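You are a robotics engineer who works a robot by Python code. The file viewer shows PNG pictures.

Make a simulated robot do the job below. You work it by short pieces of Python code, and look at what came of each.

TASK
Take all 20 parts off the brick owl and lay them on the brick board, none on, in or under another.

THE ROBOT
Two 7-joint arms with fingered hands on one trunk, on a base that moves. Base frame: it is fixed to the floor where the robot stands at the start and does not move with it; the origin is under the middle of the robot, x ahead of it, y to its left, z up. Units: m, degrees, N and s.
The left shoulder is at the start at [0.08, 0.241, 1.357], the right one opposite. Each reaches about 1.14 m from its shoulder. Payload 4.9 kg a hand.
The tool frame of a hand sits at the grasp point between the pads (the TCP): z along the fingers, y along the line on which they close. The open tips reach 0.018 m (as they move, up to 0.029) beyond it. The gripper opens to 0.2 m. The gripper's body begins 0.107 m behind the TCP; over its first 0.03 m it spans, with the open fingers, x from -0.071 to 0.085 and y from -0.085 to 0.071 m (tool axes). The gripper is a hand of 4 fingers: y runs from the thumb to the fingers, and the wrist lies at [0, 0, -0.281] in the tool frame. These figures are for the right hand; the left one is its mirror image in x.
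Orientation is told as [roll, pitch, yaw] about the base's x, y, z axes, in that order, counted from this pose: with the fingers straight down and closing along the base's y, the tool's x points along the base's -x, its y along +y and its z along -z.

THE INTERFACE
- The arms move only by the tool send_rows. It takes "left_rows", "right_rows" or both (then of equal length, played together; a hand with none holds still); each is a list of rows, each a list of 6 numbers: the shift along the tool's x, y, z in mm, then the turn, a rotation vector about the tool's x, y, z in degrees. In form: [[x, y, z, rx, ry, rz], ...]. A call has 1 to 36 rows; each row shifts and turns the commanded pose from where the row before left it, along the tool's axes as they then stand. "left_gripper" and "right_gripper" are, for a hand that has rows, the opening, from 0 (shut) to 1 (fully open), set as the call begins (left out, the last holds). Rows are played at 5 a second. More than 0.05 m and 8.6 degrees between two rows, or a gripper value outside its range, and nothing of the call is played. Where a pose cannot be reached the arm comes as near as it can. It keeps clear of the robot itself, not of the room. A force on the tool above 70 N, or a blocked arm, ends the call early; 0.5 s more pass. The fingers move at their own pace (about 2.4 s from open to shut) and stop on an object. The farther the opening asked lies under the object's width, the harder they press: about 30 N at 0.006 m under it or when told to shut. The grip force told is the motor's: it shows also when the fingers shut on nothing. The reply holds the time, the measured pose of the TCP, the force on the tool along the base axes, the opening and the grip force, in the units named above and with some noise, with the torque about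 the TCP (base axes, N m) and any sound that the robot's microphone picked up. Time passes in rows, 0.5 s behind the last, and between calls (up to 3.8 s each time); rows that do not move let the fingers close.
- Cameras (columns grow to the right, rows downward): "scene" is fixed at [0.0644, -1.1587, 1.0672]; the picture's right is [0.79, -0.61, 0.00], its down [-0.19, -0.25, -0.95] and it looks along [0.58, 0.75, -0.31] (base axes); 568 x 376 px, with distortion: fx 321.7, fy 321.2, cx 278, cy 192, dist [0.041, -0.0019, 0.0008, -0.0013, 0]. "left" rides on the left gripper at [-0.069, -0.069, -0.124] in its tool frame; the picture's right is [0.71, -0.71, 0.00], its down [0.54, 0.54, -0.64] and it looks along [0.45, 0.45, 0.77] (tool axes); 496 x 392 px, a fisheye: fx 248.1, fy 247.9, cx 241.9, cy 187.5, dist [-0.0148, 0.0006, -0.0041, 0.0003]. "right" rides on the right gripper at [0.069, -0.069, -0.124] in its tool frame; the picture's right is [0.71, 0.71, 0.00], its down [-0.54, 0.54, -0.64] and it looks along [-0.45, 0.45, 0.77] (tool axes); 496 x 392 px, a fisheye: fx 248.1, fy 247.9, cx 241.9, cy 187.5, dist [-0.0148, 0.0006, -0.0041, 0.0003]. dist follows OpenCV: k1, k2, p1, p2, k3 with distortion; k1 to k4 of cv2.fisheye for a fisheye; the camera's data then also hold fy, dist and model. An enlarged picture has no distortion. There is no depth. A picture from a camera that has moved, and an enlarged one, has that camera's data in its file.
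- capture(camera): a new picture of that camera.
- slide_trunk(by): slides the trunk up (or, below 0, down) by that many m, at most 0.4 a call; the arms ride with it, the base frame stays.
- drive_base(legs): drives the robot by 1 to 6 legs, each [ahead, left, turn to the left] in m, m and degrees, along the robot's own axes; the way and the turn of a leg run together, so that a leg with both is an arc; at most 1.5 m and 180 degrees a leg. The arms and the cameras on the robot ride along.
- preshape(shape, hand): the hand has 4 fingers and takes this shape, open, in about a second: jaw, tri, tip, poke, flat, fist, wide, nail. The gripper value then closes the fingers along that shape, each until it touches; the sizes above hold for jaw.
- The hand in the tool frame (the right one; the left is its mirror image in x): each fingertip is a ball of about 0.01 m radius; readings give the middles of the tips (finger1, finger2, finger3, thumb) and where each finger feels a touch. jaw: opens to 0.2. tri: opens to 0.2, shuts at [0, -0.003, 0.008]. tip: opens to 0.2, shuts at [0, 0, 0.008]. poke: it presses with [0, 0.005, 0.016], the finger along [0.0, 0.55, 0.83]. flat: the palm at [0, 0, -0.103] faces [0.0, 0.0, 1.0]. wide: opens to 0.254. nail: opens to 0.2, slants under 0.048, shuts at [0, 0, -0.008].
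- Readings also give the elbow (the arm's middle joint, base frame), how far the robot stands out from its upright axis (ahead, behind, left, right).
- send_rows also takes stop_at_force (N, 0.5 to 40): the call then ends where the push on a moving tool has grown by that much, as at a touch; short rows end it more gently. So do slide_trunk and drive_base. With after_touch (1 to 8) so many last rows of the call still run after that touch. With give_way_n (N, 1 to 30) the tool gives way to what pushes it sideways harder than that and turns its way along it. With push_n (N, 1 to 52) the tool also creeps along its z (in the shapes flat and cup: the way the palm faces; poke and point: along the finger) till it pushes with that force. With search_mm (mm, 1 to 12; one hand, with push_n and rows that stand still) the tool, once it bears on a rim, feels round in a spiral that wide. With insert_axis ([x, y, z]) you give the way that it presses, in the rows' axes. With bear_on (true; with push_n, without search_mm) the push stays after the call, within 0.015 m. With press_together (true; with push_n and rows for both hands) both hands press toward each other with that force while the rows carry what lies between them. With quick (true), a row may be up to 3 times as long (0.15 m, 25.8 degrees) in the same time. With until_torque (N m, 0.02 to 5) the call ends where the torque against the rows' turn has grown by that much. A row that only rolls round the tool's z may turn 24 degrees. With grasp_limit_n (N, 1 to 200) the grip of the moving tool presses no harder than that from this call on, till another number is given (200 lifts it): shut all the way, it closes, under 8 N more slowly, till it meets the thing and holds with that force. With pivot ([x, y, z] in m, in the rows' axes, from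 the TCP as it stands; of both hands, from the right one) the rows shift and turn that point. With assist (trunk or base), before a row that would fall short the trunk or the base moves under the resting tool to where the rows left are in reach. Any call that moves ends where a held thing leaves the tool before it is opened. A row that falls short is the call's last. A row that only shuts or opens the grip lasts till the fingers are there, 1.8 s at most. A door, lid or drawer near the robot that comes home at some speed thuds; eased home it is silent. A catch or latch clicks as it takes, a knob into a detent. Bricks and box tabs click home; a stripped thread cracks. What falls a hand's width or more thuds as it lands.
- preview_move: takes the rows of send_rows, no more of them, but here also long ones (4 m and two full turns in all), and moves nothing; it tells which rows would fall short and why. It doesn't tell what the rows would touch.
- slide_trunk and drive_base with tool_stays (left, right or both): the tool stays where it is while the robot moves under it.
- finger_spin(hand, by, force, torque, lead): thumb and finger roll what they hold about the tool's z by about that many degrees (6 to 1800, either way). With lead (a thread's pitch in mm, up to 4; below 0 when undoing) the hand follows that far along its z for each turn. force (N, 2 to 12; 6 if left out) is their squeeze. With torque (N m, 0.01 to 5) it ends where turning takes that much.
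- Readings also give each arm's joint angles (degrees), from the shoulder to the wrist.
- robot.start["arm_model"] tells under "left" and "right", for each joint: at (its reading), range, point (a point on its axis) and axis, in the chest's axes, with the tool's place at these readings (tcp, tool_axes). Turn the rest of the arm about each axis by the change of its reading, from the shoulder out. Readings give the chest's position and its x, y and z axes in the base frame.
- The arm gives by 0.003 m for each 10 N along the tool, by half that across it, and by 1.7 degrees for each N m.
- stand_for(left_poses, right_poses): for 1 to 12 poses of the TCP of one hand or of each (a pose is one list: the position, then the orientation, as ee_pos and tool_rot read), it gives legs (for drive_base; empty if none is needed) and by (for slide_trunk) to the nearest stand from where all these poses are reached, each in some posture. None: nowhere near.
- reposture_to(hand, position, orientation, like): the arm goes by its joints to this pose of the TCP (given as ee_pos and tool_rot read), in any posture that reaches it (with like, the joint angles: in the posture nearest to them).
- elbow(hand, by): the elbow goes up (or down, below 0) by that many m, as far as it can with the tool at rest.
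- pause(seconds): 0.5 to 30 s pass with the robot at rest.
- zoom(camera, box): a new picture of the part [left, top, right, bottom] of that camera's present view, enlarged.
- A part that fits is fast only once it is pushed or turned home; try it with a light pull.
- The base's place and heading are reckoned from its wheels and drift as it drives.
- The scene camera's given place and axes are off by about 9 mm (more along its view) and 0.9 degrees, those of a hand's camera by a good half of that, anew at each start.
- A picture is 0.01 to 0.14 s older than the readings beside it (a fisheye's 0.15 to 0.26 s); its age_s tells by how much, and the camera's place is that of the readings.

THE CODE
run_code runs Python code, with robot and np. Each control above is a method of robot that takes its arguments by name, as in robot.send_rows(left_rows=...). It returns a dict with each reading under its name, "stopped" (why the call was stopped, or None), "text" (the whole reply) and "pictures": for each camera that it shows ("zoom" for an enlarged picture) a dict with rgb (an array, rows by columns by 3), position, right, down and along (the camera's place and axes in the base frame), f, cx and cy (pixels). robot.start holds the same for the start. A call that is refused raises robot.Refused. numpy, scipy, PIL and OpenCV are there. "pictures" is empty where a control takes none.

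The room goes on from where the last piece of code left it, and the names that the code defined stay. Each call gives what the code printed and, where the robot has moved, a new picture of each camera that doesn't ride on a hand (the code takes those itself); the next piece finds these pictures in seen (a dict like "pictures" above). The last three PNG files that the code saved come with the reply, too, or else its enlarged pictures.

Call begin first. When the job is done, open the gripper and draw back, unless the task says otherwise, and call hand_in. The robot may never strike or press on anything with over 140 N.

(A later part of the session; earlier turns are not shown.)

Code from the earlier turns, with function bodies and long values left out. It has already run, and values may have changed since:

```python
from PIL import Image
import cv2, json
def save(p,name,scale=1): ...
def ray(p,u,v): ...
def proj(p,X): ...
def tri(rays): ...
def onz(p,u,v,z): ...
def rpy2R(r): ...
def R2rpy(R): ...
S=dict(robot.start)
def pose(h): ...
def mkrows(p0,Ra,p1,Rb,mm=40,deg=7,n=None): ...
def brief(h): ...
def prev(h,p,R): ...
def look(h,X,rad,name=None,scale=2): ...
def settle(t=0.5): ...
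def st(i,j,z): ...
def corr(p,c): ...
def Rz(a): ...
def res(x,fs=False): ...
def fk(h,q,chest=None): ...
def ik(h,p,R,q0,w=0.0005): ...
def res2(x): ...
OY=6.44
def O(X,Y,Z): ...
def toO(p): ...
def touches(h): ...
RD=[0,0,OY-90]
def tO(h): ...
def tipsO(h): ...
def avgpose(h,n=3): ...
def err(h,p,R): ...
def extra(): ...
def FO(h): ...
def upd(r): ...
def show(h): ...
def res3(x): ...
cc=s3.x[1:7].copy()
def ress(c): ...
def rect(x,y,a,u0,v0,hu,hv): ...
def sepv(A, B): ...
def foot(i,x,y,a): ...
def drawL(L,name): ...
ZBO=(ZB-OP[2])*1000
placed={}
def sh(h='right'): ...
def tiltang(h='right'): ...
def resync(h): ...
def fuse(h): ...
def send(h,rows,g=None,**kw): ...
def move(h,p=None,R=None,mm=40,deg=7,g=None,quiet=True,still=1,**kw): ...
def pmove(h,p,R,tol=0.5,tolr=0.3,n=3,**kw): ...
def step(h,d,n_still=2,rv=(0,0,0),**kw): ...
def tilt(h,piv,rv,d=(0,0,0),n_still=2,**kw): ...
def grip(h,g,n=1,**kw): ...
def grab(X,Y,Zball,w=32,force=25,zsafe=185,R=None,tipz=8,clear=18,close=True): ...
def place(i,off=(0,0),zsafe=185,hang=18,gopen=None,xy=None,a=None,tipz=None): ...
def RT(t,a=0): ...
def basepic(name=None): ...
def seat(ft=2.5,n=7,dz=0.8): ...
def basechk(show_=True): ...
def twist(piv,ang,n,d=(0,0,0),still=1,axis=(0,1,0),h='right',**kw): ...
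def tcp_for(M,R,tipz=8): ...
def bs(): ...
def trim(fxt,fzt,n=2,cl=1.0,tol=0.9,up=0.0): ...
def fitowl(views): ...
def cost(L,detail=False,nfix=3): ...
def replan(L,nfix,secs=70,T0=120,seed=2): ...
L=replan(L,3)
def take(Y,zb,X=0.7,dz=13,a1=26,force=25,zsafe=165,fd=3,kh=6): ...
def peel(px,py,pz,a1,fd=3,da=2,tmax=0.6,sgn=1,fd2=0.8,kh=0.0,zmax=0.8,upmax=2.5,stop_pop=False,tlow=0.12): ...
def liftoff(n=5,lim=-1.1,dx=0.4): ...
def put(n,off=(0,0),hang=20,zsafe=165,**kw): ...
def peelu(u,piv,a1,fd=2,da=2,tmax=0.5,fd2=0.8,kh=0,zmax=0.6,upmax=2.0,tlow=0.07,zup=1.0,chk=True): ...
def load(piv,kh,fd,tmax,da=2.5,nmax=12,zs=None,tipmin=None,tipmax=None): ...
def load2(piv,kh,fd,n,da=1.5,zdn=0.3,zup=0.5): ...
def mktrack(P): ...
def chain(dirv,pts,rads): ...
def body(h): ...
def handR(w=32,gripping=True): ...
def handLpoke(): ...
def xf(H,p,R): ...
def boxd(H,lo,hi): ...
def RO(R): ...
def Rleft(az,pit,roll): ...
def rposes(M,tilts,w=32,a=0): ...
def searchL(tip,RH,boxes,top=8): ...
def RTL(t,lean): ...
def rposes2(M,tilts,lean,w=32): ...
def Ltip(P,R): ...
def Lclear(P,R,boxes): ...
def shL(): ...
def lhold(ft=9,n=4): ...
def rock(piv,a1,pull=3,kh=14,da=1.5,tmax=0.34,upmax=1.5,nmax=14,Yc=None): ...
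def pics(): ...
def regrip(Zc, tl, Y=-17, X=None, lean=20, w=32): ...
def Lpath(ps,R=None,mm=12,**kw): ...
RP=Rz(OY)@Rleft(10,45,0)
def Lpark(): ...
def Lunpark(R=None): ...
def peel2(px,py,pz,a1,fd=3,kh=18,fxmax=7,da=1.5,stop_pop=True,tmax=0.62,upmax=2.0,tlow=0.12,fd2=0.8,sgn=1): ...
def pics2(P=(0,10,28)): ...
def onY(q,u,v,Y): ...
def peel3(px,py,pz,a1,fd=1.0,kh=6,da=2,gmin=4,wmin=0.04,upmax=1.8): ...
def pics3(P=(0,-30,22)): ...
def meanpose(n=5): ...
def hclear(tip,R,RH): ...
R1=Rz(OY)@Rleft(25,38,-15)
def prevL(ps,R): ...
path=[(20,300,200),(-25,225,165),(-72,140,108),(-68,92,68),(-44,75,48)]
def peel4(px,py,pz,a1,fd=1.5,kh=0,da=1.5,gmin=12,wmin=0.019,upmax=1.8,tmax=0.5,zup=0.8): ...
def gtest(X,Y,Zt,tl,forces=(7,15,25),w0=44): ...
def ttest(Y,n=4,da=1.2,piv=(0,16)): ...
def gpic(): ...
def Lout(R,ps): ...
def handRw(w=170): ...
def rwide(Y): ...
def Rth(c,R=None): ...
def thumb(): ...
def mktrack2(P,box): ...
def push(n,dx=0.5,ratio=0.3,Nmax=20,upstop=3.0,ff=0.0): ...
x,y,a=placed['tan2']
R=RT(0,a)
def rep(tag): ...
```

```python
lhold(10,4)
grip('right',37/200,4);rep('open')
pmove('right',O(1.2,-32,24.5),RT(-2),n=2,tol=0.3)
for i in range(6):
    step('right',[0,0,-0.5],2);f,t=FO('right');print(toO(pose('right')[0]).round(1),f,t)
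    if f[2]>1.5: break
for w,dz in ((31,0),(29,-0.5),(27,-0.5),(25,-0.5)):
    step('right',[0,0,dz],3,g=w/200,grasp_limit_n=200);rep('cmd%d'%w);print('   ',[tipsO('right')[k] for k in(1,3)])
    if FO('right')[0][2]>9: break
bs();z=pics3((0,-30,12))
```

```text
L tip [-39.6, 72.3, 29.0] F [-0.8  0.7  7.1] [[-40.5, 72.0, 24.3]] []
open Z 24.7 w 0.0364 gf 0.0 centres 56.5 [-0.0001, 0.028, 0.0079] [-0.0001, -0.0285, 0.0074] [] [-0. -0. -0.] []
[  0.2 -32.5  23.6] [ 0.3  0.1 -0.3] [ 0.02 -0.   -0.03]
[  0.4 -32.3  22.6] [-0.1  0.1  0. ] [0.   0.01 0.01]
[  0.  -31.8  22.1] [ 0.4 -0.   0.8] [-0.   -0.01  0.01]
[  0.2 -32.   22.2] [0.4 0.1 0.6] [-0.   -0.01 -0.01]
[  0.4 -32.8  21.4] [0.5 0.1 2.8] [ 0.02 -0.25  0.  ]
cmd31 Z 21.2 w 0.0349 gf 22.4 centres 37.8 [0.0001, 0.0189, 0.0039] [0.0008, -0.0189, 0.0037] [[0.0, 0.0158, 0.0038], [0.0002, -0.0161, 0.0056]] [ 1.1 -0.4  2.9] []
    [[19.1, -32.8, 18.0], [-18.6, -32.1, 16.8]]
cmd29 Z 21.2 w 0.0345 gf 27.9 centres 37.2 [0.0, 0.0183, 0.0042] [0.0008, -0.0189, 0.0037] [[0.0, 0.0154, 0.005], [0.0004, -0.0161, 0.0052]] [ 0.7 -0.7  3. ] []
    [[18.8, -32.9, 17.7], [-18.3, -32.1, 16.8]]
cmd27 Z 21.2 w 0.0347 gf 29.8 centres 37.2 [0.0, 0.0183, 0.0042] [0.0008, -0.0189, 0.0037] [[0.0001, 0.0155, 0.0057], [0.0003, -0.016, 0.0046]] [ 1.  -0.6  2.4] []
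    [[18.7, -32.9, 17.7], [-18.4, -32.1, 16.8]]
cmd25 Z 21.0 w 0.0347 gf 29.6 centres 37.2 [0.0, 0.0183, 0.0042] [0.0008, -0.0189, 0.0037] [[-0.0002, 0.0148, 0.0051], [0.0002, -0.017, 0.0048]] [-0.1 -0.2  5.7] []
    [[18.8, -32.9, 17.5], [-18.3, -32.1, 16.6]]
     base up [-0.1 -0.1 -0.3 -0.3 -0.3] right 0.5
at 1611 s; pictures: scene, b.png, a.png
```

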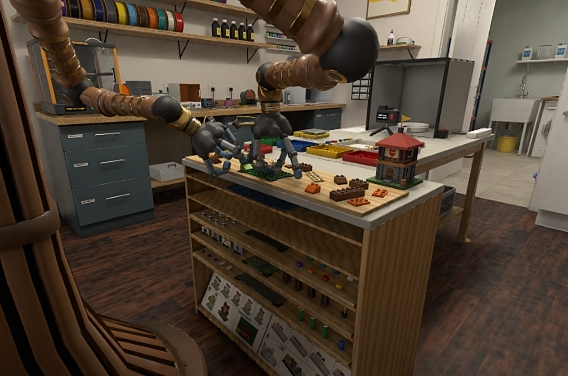

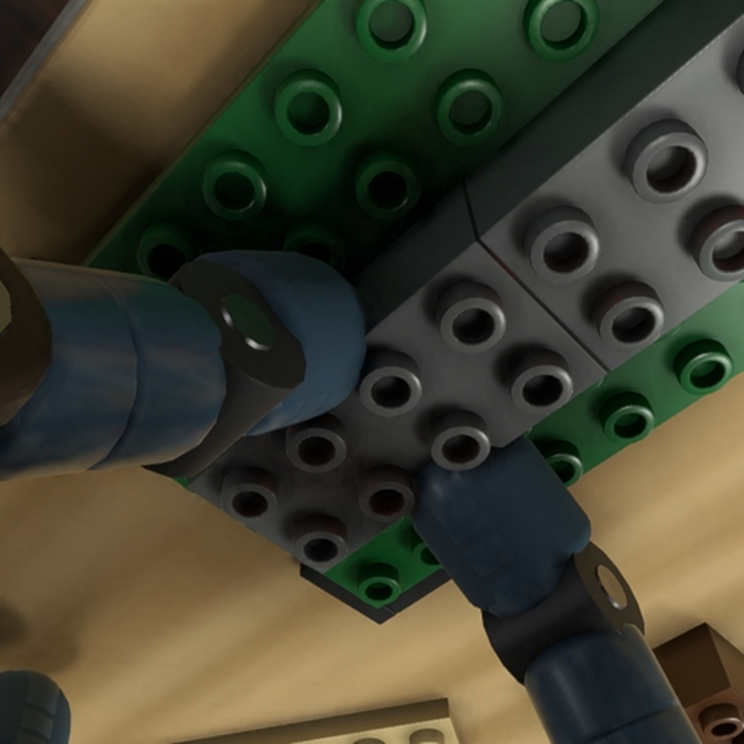

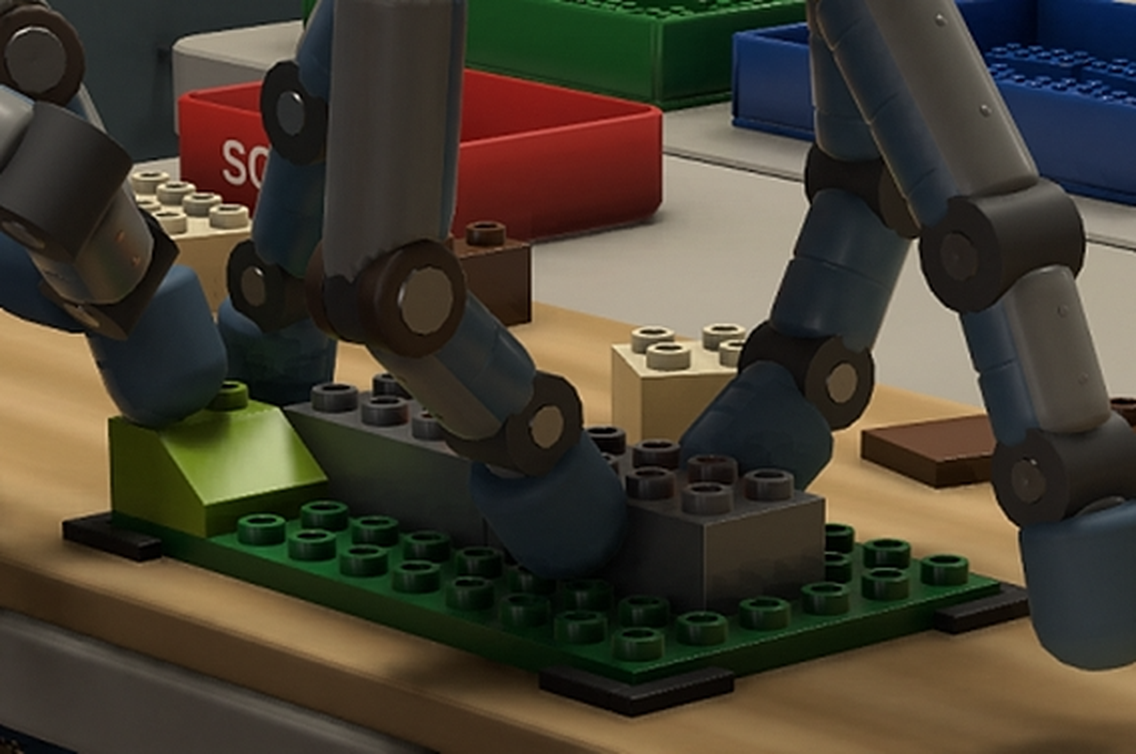

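```python
lhold(9,3)
tk=mktrack2((-8,-56,21.5),[258,156,290,179])
def pt(n,Ft=10,Tt=0.14,fd=0.8,upstop=2.0,Y=-32,zp=16.5):
    for k in range(n):
        f,t=FO('right');N=-f[0];Tp=-(t[1]+0.0)   # backward torque about the TCP
        Tpin=Tp+N*0.005
        da=float(np.clip((Tt-Tpin)*12,-0.8,0.9));dx=float(np.clip(0.3*(Ft-N),-0.6,0.8));dz=float(np.clip(0.25*(f[2]-fd),-0.5,0.8))
        c=(np.array(tipsO('right')[1])+np.array(tipsO('right')[3]))/2
        r=tilt('right',(c[0],Y,c[2]),(0,da,0),d=(dx,float(np.clip(0.15*f[1],-.3,.3)),dz),n_still=1)
        f,t=FO('right');o,_=basechk(False);tr=tk();tp=tipsO('right')
        print('%4.1f'%tiltang(),'F',f,'Ty',t[1],'gf',S['right_grasp_force'],'c',[(tp[k][0],tp[k][2]) for k in(1,3)],'stud',float(tr[0]),float(tr[1]),'up',o[:,1].max().round(1),'r',o[:,0].mean().round(1),'L',FO('left')[0][2],*extra())
        if r['stopped'] or o[:,1].max()>1.5 or S['right_grasp_force']<15 or f[2]>9 or tp[3][2]-tr[1]*1.3>19.3: print('ABORT');return False
        if tr[1]>upstop: return True
pt(14,Ft=10,Tt=0.16)
z=pics3((0,-30,12))
```

```text
L tip [-40.9, 72.0, 29.8] F [-0.4  1.  10.2] [[-40.2, 71.4, 25.3]] []
-1.3 F [ 2.  -0.2  2. ] Ty -0.1 gf 30.5 c [(18.9, 17.4), (-18.3, 17.1)] stud 0.0 0.0 up -0.1 r 0.5 L 9.5
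-0.4 F [-1.5 -0.4  2.9] Ty -0.06 gf 30.3 c [(20.3, 18.0), (-18.6, 16.2)] stud 0.0 0.0 up -0.1 r 0.5 L 9.2
 0.5 F [-2.2 -1.2  0.5] Ty -0.14 gf 29.7 c [(20.8, 17.9), (-18.1, 16.7)] stud 0.0 0.0 up -0.1 r 0.5 L 9.5
 0.5 F [-3.1 -0.7  2.6] Ty -0.14 gf 29.9 c [(19.5, 18.3), (-18.0, 17.6)] stud 0.0 0.0 up -0.1 r 0.6 L 9.5
 0.5 F [-3.6  0.2  1.5] Ty -0.13 gf 29.8 c [(20.5, 18.3), (-17.0, 17.6)] stud 0.6 0.2 up -0.0 r 1.1 L 10.1
 0.8 F [-6.8 -3.2 32.1] Ty 0.65 gf 28.0 c [(16.5, 29.4), (-9.8, 25.6)] stud 0.4 0.0 up -0.0 r 1.0 L 12.3
ABORT
at 1618 s; pictures: scene, b.png, a.png
```

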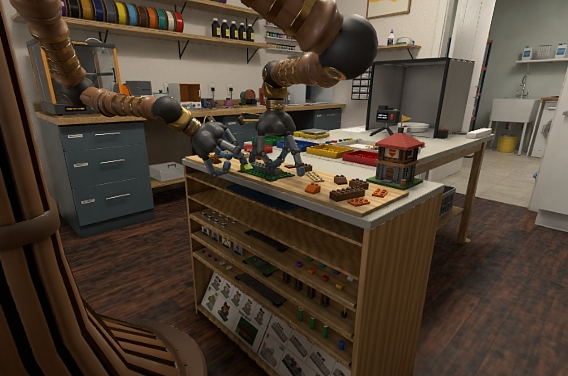

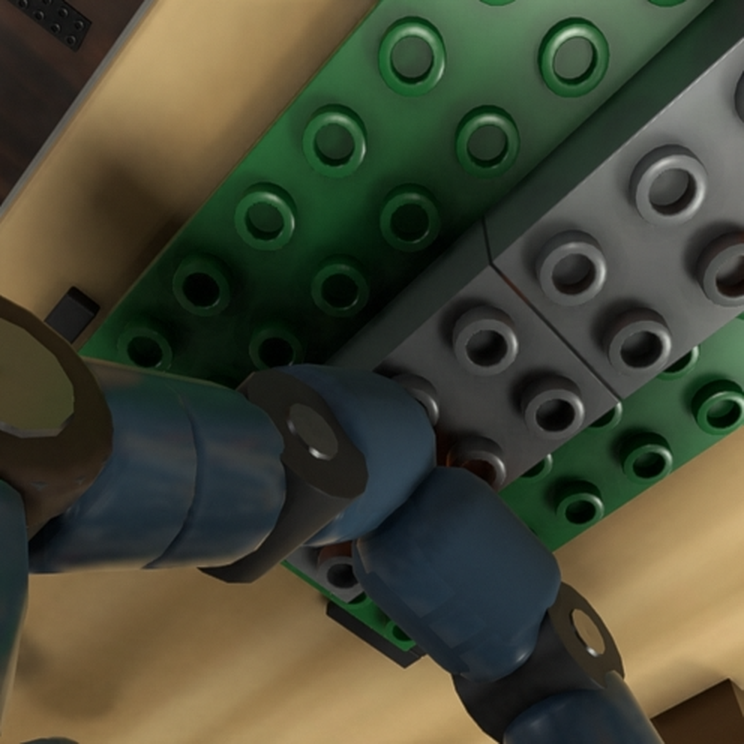

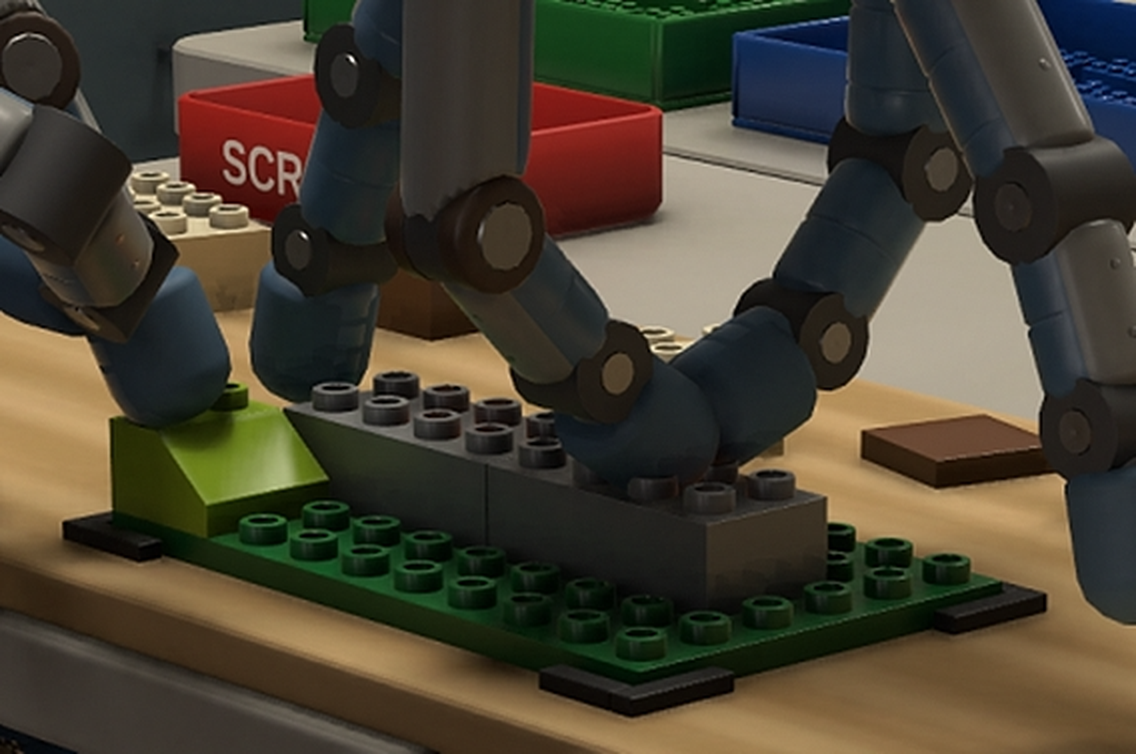

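```python
step('right',[0,0,10],1,g=50/200);step('right',[0,0,6],3);sh();bs()
Lout(R1,[(-42,72,40),(-47,76,50),(-68,92,68),(-72,140,108),(-25,225,165),(20,300,200)])
move('right',O(0,-32,100),RD,mm=15,still=2);bs()
Lpath([(10,640,220)],RP,mm=35)
look('right',O(0,0,10),0.1,'b.png',1.5)
drawL(L,'a.png');print(placed)
```

```text
O [  6.2 -32.9  40.3] tilt 0.9 F [-0.2  0.1 -0.1] T [-0.02  0.   -0.01] w 0.0486 gf 0.0 [] []
     base up [-0. -0. -0. -0. -0.] right 0.9
L tip [-46.9, 74.8, 49.2] F [ 1.   0.5 -0.5] [] []
L tip [20.7, 300.5, 200.0] F [1.1 0.3 0.4] [] []
     base up [-0. -0. -0. -0. -0.] right 0.9
L tip [10.3, 637.9, 217.0] F [-1.1  0.7 -0.9] [] []
{'earR': (np.float64(138.49426928249176), np.float64(192.0254446419271), np.float64(0.0)), 'earL': (np.float64(-36.531024352778935), np.float64(246.7905000508423), np.float64(90.0)), 'tile': (np.float64(126.6121384656007), np.float64(7.935022293707107), np.float64(-15.0)), 'yelR': (np.float64(74.07734662507173), np.float64(319.857853189622), np.float64(-15.0)), 'yelL': (np.float64(-33.95437832857067), np.float64(304.4811065086828), np.float64(0.0)), 'beak': (np.float64(-33.963427069033045), np.float64(-238.38815711164222), np.float64(90.0)), 'tanP': (np.float64(86.90571963790458), np.float64(-150.6954138214302), np.float64(-30.0)), 'shR': (np.float64(97.80514449604087), np.float64(-239.1016831435133), np.float64(-30.0)), 'shL': (np.float64(19.087537461950618), np.float64(323.41004575780516), np.float64(90.0)), 'tan4': (np.float64(114.0796562291679), np.float64(266.9946249100907), np.float64(-15.0)), 'brR': (np.float64(97.87201377959612), np.float64(-304.8780720155739), np.float64(-15.0)), 'brL': (np.float64(131.208694377092), np.float64(-57.38651992973836), np.float64(0.0)), 'tan2': (np.float64(99.33998432225413), np.float64(60.726517395020885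), np.float64(60.0)), 'br6': (np.float64(-0.035960735374439), np.float64(-327.9456742122917), np.float64(75.0)), 'footR': (np.float64(88.41218241010411), np.float64(-377.32183927967856), np.float64(15.0)), 'footL': (np.float64(-18.0), np.float64(-380.0), np.float64(-15.0))}
at 1633 s; pictures: scene, b.png, a.png
```

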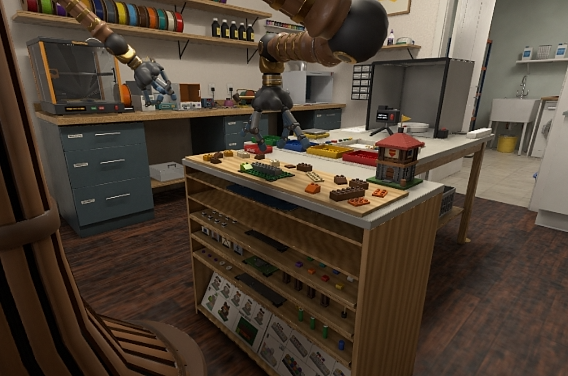

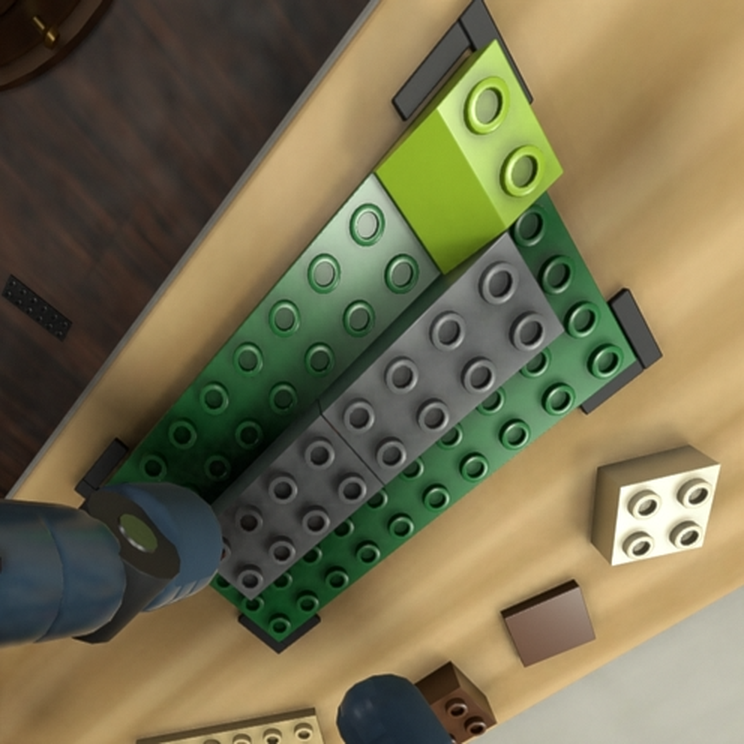

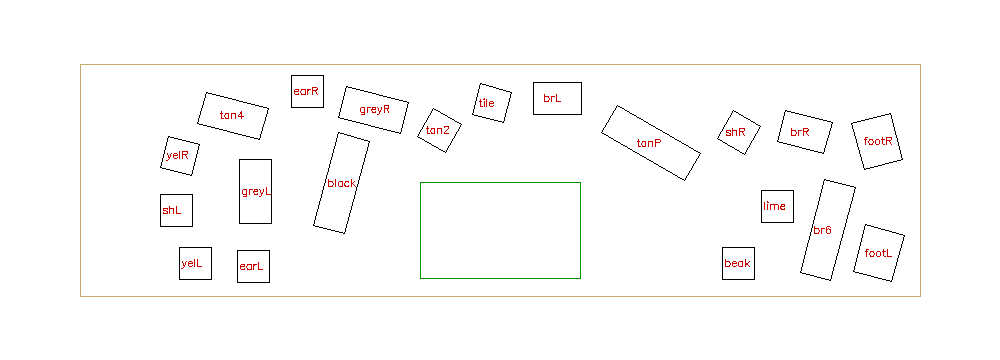

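```python
for d in (36,52,68,84):
  for lean in (0,9):
    RHs=rposes2((0,0,26),[0,13,27],lean)
    bx=[((-16,d-52,-5),(16,d+12,17.3)),((-16,-16,14),(16,d-20,36.5))]
    print(d,lean,[tuple(float(x) for x in r) for r in searchL((-8,d,26),RHs,bx,top=3)])
```

```text
36 0 [(-15.3, -15.3, 13.5, -10.0, 40.0, -45.0, -0.83), (-16.2, -16.2, 6.2, -10.0, 35.0, -45.0, -0.79), (-16.8, -16.8, 4.8, 60.0, 45.0, -15.0, -0.96)]
36 9 [(-9.8, -9.8, 4.8, 70.0, 45.0, 105.0, -0.49), (-10.3, -10.3, 11.8, 70.0, 50.0, 0.0, -0.99), (-10.5, -10.5, 4.0, 70.0, 45.0, 15.0, -0.96)]
52 0 [(-9.2, -9.2, 4.0, 70.0, 45.0, 15.0, -0.96), (-10.5, -10.5, 4.8, 70.0, 45.0, 105.0, -0.49), (-13.5, -13.5, 6.2, 40.0, 40.0, -30.0, -0.9)]
52 9 [(-4.1, -4.1, 13.4, 70.0, 50.0, 15.0, -0.98), (-4.1, -4.1, 11.7, 70.0, 50.0, 105.0, -0.54), (-6.2, -6.2, 4.8, 70.0, 45.0, 105.0, -0.49)]
68 0 [(-10.4, -10.4, 4.3, 30.0, 35.0, -45.0, -0.79), (-11.0, -11.0, 4.3, 20.0, 35.0, -45.0, -0.79), (-11.2, -11.2, 9.7, 70.0, 50.0, 120.0, -0.46)]
68 9 [(-4.3, -4.3, 4.3, 20.0, 35.0, -45.0, -0.79), (-6.3, -6.3, 6.2, 10.0, 35.0, -45.0, -0.79), (-7.7, -7.7, 6.3, 20.0, 45.0, 0.0, -0.98)]
84 0 [(-2.7, -2.7, 6.2, 10.0, 35.0, -45.0, -0.79), (-6.0, -6.0, 4.3, 20.0, 35.0, -45.0, -0.79), (-7.1, -7.1, 7.4, 0.0, 35.0, -45.0, -0.79)]
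84 9 [(0.3, 0.3, 7.4, 0.0, 35.0, -45.0, -0.79), (-0.9, -0.9, 6.2, -10.0, 35.0, -45.0, -0.79), (-1.3, -1.3, 6.2, 10.0, 35.0, -45.0, -0.79)]
at 1633 s; pictures: none, as the robot has not moved
```

```python
from scipy.ndimage import map_coordinates, gaussian_filter
from scipy.optimize import minimize
def rectify(q,c,Z,half=40,res=0.125):
    n=int(2*half/res);g=(np.arange(n)-n/2)*res
    X,Y=np.meshgrid(c[0]-g,c[1]-g,indexing='ij')
    P=(Rz(OY)@np.stack([X.ravel(),Y.ravel(),np.full(X.size,Z)])).T/1000+O(0,0,0)
    d=P-q['position'];u=q['f']*(d@q['right'])/(d@q['along'])+q['cx'];v=q['f']*(d@q['down'])/(d@q['along'])+q['cy']
    return cv2.remap(q['rgb'],u.reshape(n,n).astype(np.float32),v.reshape(n,n).astype(np.float32),cv2.INTER_CUBIC),res,n
def fitstuds(q,c,Z,offs,a0=0,half=40,span=4,aspan=6,radii=(4.7,3.0)):
    im,res,n=rectify(q,c,Z,half);g=gaussian_filter(np.log(im.astype(float).mean(2)+12),1.5);gy,gx=np.gradient(g)
    th=np.linspace(0,2*np.pi,48,endpoint=False);offs=np.array(offs,float)
    def sc(p):
        cs_=(Rz(p[2])[:2,:2]@offs.T).T+p[:2];s=0
        for r in radii:
            I=n/2-(cs_[:,0:1]+r*np.cos(th))/res;J=n/2-(cs_[:,1:2]+r*np.sin(th))/res
            s+=np.sqrt(np.abs(map_coordinates(gy,[I,J],order=1)*np.cos(th)+map_coordinates(gx,[I,J],order=1)*np.sin(th))).mean()
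        return -s
    best=min(((sc(np.array([x,y,a])),x,y,a) for x in np.arange(-span,span+.1,0.5) for y in np.arange(-span,span+.1,0.5) for a in np.arange(a0-aspan,a0+aspan+.1,2)))
    p=minimize(sc,best[1:],method='Nelder-Mead',options=dict(xatol=0.02,initial_simplex=np.array(best[1:])+np.vstack([np.zeros(3),np.diag([.3,.3,1])]))).x
    im=im.copy()
    for o in (Rz(p[2])[:2,:2]@offs.T).T+p[:2]:
        for r in radii: cv2.circle(im,(int(round((n/2-o[1]/res)*16)),int(round((n/2-o[0]/res)*16))),int(r/res*16),(255,0,0),1,cv2.LINE_AA,4)
    return np.array([c[0]+p[0],c[1]+p[1],p[2]]).round(2),im
S22=[(a,b) for a in(-8,8) for b in(-8,8)];S24=[(a,b) for a in(-8,8) for b in(-24,-8,8,24)]
grip('right',70/200,3)
pmove('right',O(0,-32,62),RD,n=2);q=corr(look('right',O(0,-32,22),0.05),cc);pg,im1=fitstuds(q,(0,-32),22.6,S24);print('grey',pg,toO(pose('right')[0]).round(1))
x,y,a=placed['tan2'];R=RT(0,a)
move('right',O(40,10,75),RT(0,30),still=0);pmove('right',O(x,y,57),R,n=2);q=corr(look('right',O(x,y,17),0.05),cc);p2,im2=fitstuds(q,(x,y),17.3,S22,a0=a,aspan=10);print('tan2',p2,toO(pose('right')[0]).round(1))
Image.fromarray(np.hstack([im1,im2])).save('a.png')
```

```text
grey [  0.96 -32.78  -0.08] [  0.3 -31.1  62.3]
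tan2 [100.98  59.93  59.96] [99.1 61.1 55.9]
at 1638 s; pictures: scene, a.png
```

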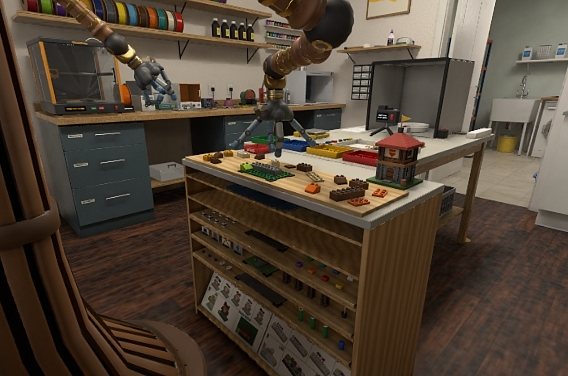

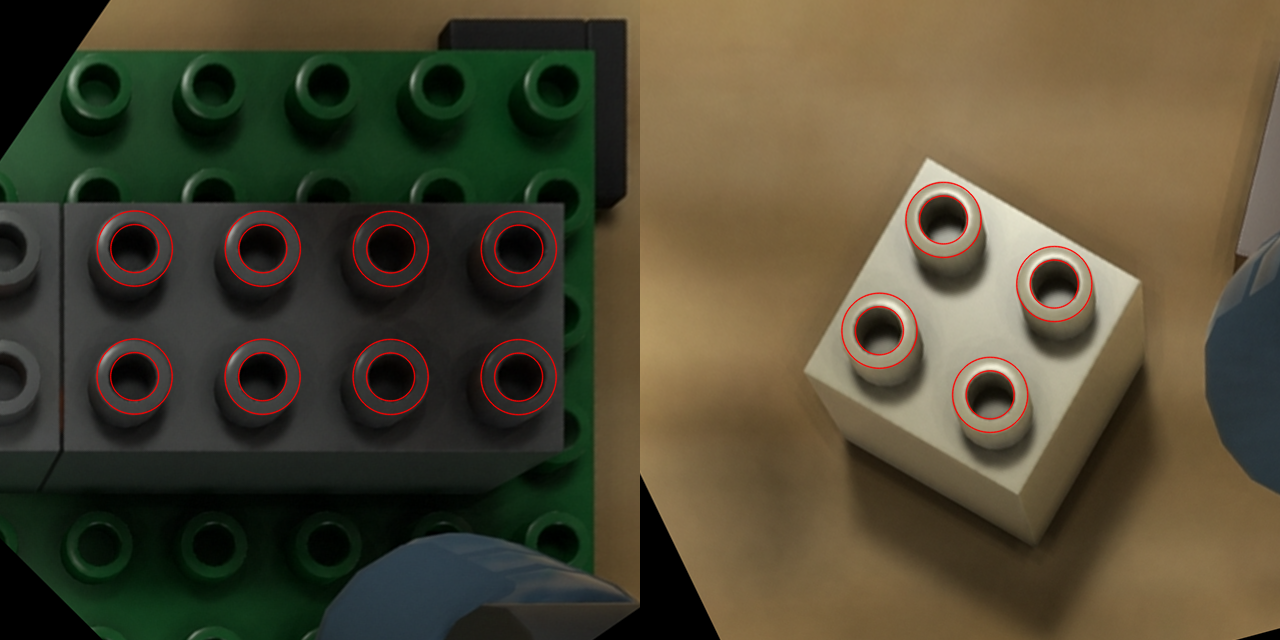

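```python
R=RT(0,60)
grip('right',50/200,2);pmove('right',O(100.6,60.2,16.2),R,n=3,tol=0.3,mm=8);rep('open')
grip('right',27/200,7,grasp_limit_n=200);rep('cmd27')
move('right',O(100.6,60.2,65),R,mm=10);move('right',O(0.7,-32.5,65),RD,mm=20,still=2)
pmove('right',O(0.7,-32.5,50),RD,n=3,tol=0.3,mm=5);rep('above')
def lower(ft=1.5,dz=0.7,n=14):
    for i in range(n):
        step('right',[0,0,-dz],1)
        if FO('right')[0][2]>ft:
            step('right',[0,0,0],1)
            if FO('right')[0][2]>ft*0.8: break
    rep('touch')
lower()
def offs(Yh,Zh=45.2,side=1,name='a.png'):
    q=corr(look('right',O(0,Yh+10,32),0.05),cc)
    ph,im1=fitstuds(q,(0,Yh),Zh,S22);pg,im2=fitstuds(q,(0,Yh),22.6,[(-8,24),(8,24),(-8,40),(8,40)] if side==1 else [(-8,24),(8,24)],aspan=0.01,span=2.5,half=50)
    print('handle',ph,'grey',pg);Image.fromarray(np.hstack([im1,im2[80:-80,:640]])).save(name);return ph,pg
ph,pg=offs(-32)
z=robot.zoom(camera='scene',box=[252,146,292,178])['pictures']['zoom'];save(z,'b.png',2)
```

```text
open Z 16.7 w 0.0502 gf 0.1 centres 68.9 [-0.0002, 0.0336, 0.0084] [0.0, -0.0353, 0.0077] [] [ 0.4  0.2 -0. ] []
cmd27 Z 16.8 w 0.0304 gf 17.6 centres 37.6 [0.0, 0.0182, 0.0048] [0.0004, -0.0194, 0.0065] [[-0.0001, 0.0147, 0.0051], [-0.0003, -0.0165, 0.0053]] [ 0.1 -0.1  0.8] []
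above Z 50.0 w 0.0275 gf 6.6 centres 41.5 [-0.0001, 0.0201, 0.0065] [-0.0002, -0.0214, 0.0069] [[0.0005, 0.0149, 0.0061], [0.0004, -0.0163, 0.0061]] [-0.2 -0.1  0. ] []
touch Z 40.5 w 0.0264 gf 1.0 centres 45.5 [-0.0002, 0.0232, 0.0081] [-0.0002, -0.0223, 0.0081] [[0.0001, 0.0164, 0.0086], [0.0, -0.0157, 0.0079]] [ 0.4 -0.6  0.8] []
handle [  2.87 -32.23  -0.2 ] grey [  2.   -33.02   0.01]
at 1661 s; pictures: scene, a.png, b.png
```

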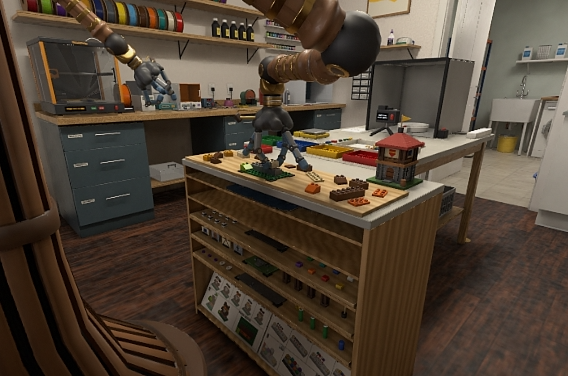

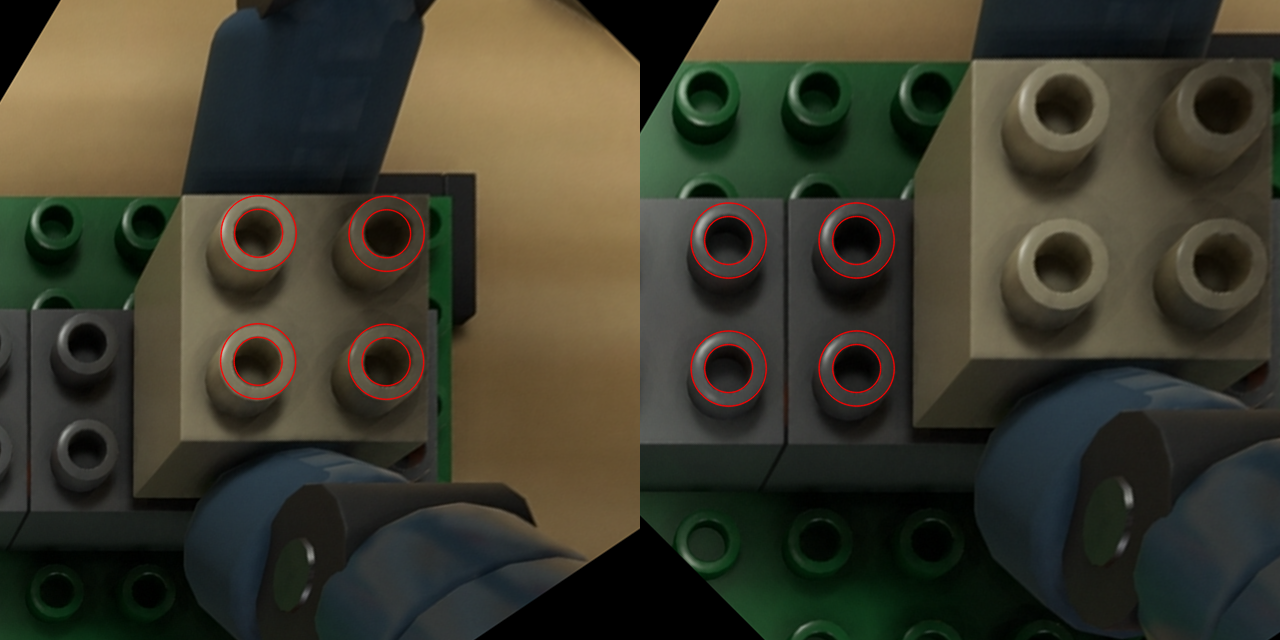

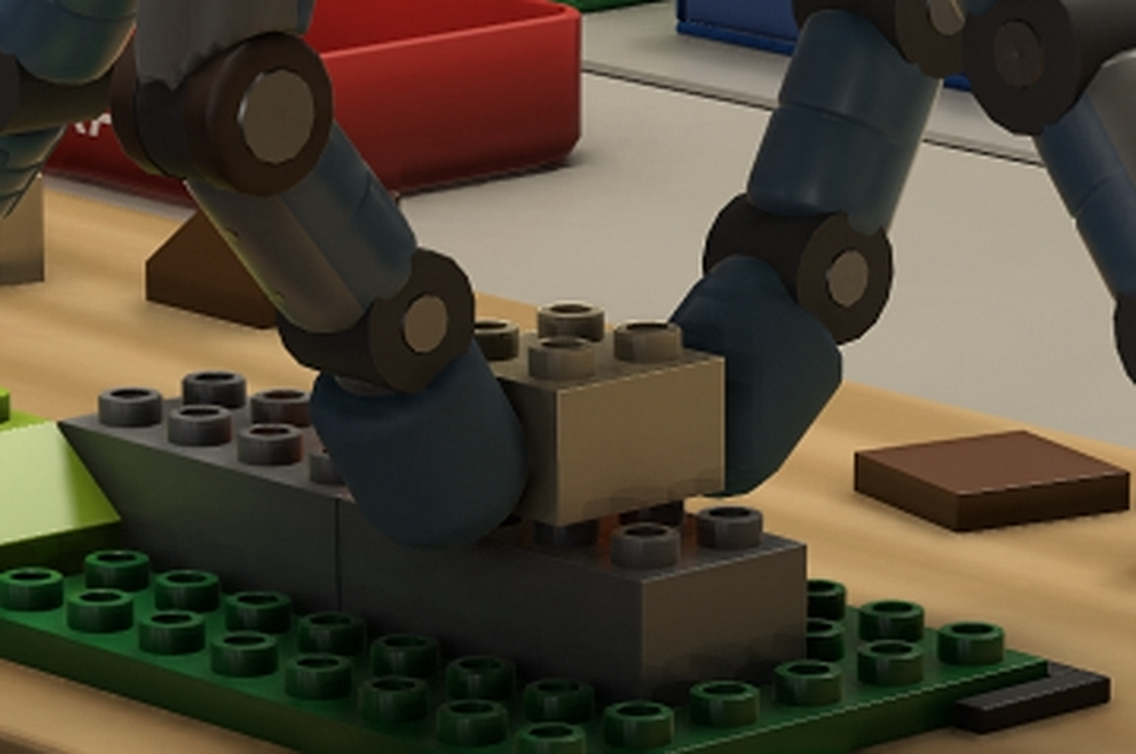

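```python
step('right',[-0.9,-0.8,0],3);rep('nudged');ph,pg=offs(-32)
d=pg[:2]-ph[:2]
if np.abs(d).max()>0.35: step('right',[d[0],d[1],0],3);ph,pg=offs(-32)
z=robot.zoom(camera='scene',box=[252,146,292,178])['pictures']['zoom'];save(z,'b.png',2)
```

```text
nudged Z 39.5 w 0.0262 gf 1.0 centres 45.5 [-0.0002, 0.0232, 0.0081] [-0.0002, -0.0223, 0.0081] [[0.0007, 0.0161, 0.0081], [-0.0005, -0.0147, 0.0073]] [ 0.5 -0.4  0.5] []
handle [  2.11 -33.08   0.77] grey [  1.7  -33.72  -0.04]
handle [  3.36 -32.63   0.59] grey [  2.9  -32.49   0.06]
at 1663 s; pictures: scene, a.png, b.png
```

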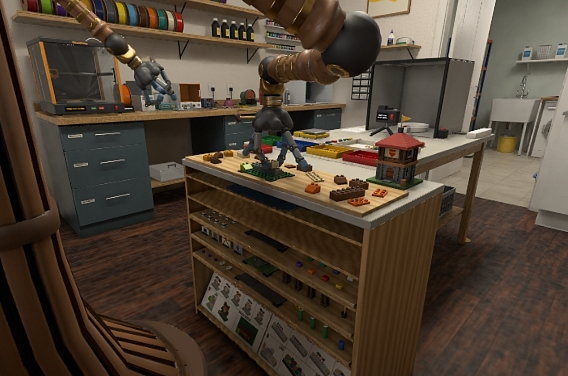

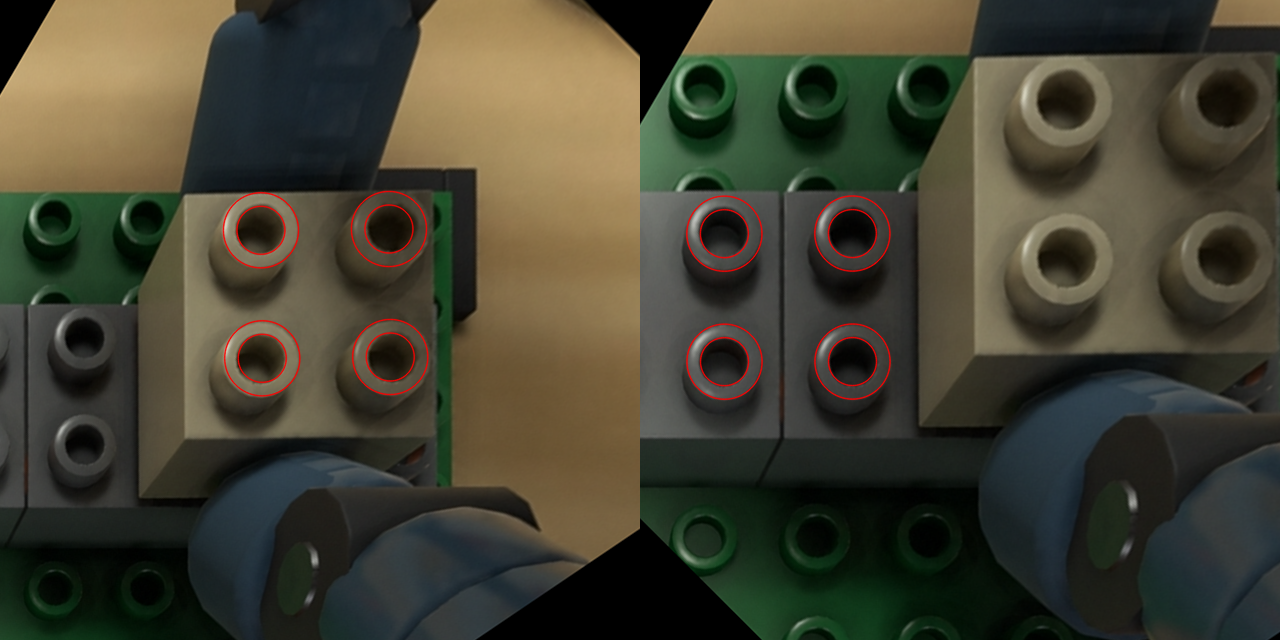

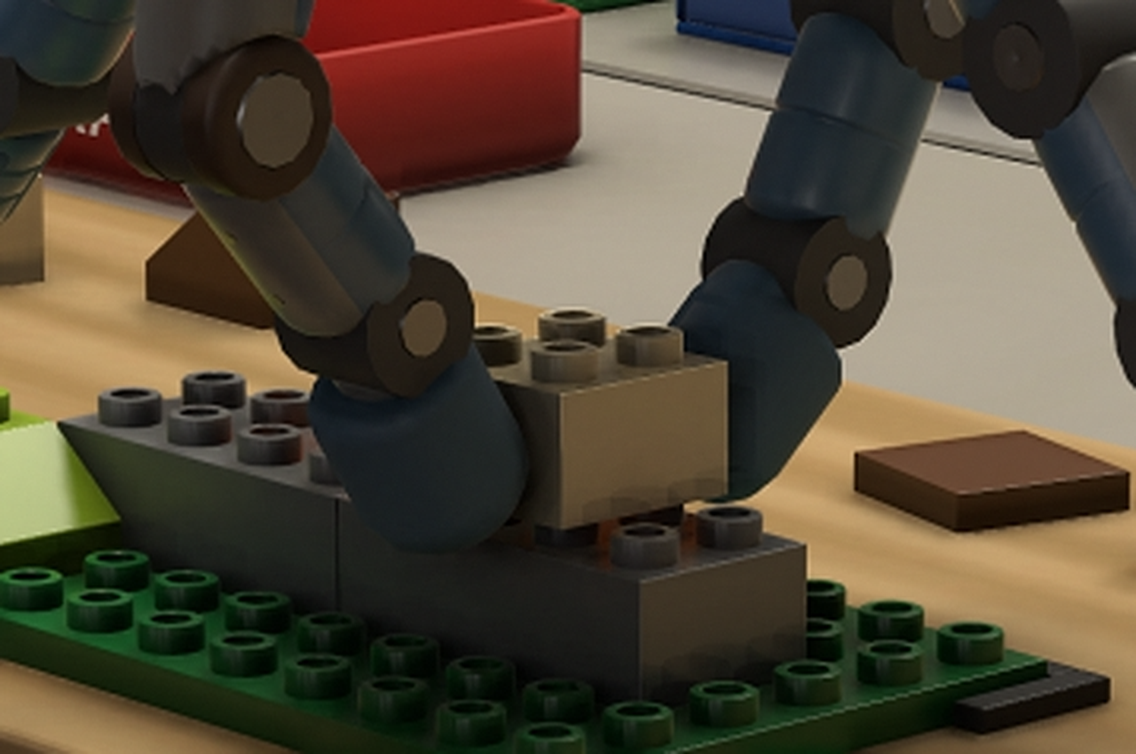

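```python
grip('right',48/200,4);move('right',O(1.2,-32.6,72),RD,mm=8,still=1)
grip('right',6/200,5)
def presshome(X,Y,Ztop,Fmax=16):
    pmove('right',O(X,Y,Ztop+24),RD,n=2,tol=0.4,mm=5)
    for i in range(22):
        step('right',[0,0,-1.0],1);f,t=FO('right');print(toO(pose('right')[0])[2].round(1),f,extra())
        if f[2]>Fmax or any('click' in e for e in extra()): break
    step('right',[0,0,0],2);print(FO('right'),extra())
    step('right',[0,0,8],1)
presshome(1.2,-32.6,45)
z=robot.zoom(camera='scene',box=[252,146,292,178])['pictures']['zoom'];save(z,'b.png',2);bs()
```

```text
67.2 [0.6 0.  0.1] []
67.2 [-0.5  0.3 -0.5] []
66.7 [-0.3  0.2 -0.7] []
65.9 [-0.4  0.2  1.2] []
64.7 [ 1.1 -0.9 -0.3] []
63.4 [0.4 0.7 1.7] []
62.6 [1.  0.7 2.8] []
62.6 [-0.   0.7  2.3] []
60.0 [0.  0.2 5.2] []
59.8 [ 0.5 -0.7  6.8] []
59.7 [ 0.2 -1.1  8.5] []
60.8 [ 0.9 -1.2  8.6] []
58.4 [ 0.  -0.5  8.2] []
58.7 [ 0.4 -0.3  9.9] ['heard: click']
(array([ 0.8, -1.3,  9.2]), array([0.  , 0.03, 0.  ])) []
     base up [-0.  -0.  -0.1 -0.1 -0.1] right 0.5
at 1680 s; pictures: scene, b.png
```

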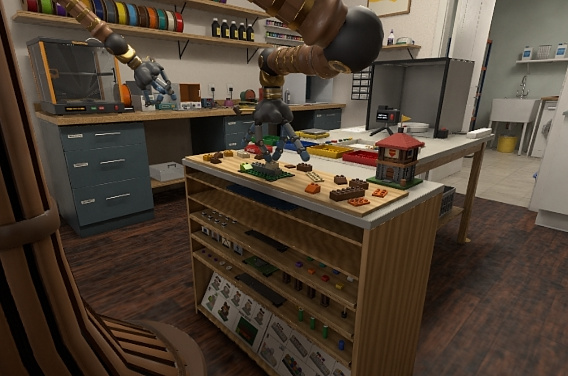

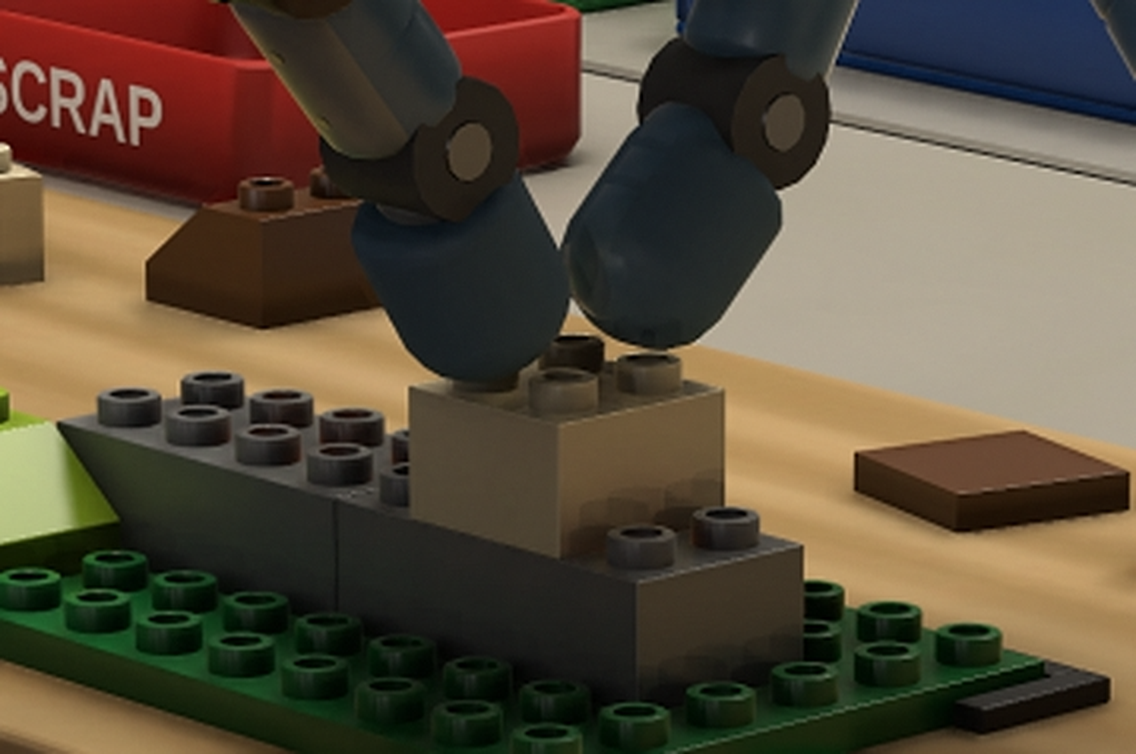

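```python
grab(0.8,-32.5,30.2,force=28,zsafe=75,clear=18,close=False)
grip('right',0,1,grasp_limit_n=28);step('right',[0,0,0],3);rep('handle');seat(1.0,dz=0.5);bs()
RHs=rposes2((0,-32,30),[0,10,20,27],0)
for a,b in zip(path[1:-1],path[2:]):
    print(b,[hclear(np.array(a)*(1-s)+np.array(b)*s,R1,RHs) for s in (0.33,0.66,1)])
print(hclear((-40,73,30),R1,RHs))
def Lhold_lime():
    Lpath(path[:2],R1,mm=35);Lpath(path[2:4],R1,mm=15)
    pmove('left',Ltip(path[3],R1),R1,n=2)
    Lpath([(-46,75,48)],R1,mm=6,stop_at_force=3)
    pmove('left',Ltip((-38,73.5,38),R1),R1,n=2,mm=4)
    r=move('left',Ltip((-38,73.5,26),R1),R1,mm=1.5,stop_at_force=3,still=0);lhold(9,5);bs()
Lhold_lime();sh()
z=pics3((0,-20,25))
```

```text
handle Z 38.0 w 0.0286 gf 27.8 centres 43.7 [0.0012, 0.0212, 0.0066] [0.0004, -0.0225, 0.007] [[0.0006, 0.0146, 0.0072], [-0.0001, -0.0177, 0.0068]] [-0.1  0.1  0.1] []
O [  0.5 -31.9  37.1] tilt 0.3 F [ 1.2 -1.1  1.3] T [-0.02  0.02 -0.02] w 0.0286 gf 27.9 [[16.2, -31.1, 29.6], [-15.4, -31.6, 30.7]] []
     base up [-0. -0. -0. -0. -0.] right 0.1
(-72, 140, 108) [(73.7, 73.7, 110.3), (54.3, 54.3, 109.2), (44.3, 44.3, 97.5)]
(-68, 92, 68) [(38.9, 38.9, 87.7), (39.2, 39.2, 76.6), (43.1, 43.1, 62.3)]
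(-44, 75, 48) [(36.5, 40.6, 52.5), (28.2, 34.4, 43.4), (21.3, 26.1, 34.7)]
(18.3, 22.1, 17.2)
L tip [-26.1, 225.5, 164.1] F [-0.7  0.1 -0.6] [] []
L tip [-68.2, 92.0, 66.5] F [-0.2  0.  -1. ] [] []
L tip [-46.4, 75.1, 47.4] F [ 0.5 -0.8  0. ] [] []
L tip [-38.0, 73.5, 31.8] F [0.3 0.1 7.4] [[-38.7, 72.9, 23.7]] []
     base up [-0. -0. -0. -0. -0.] right 0.1
O [  0.6 -31.9  37.1] tilt 0.3 F [ 0.  -0.2  0.1] T [-0.04 -0.02 -0.01] w 0.0289 gf 28.3 [[15.7, -30.5, 29.3], [-15.4, -32.6, 30.3]] []
at 1709 s; pictures: scene, b.png, a.png
```

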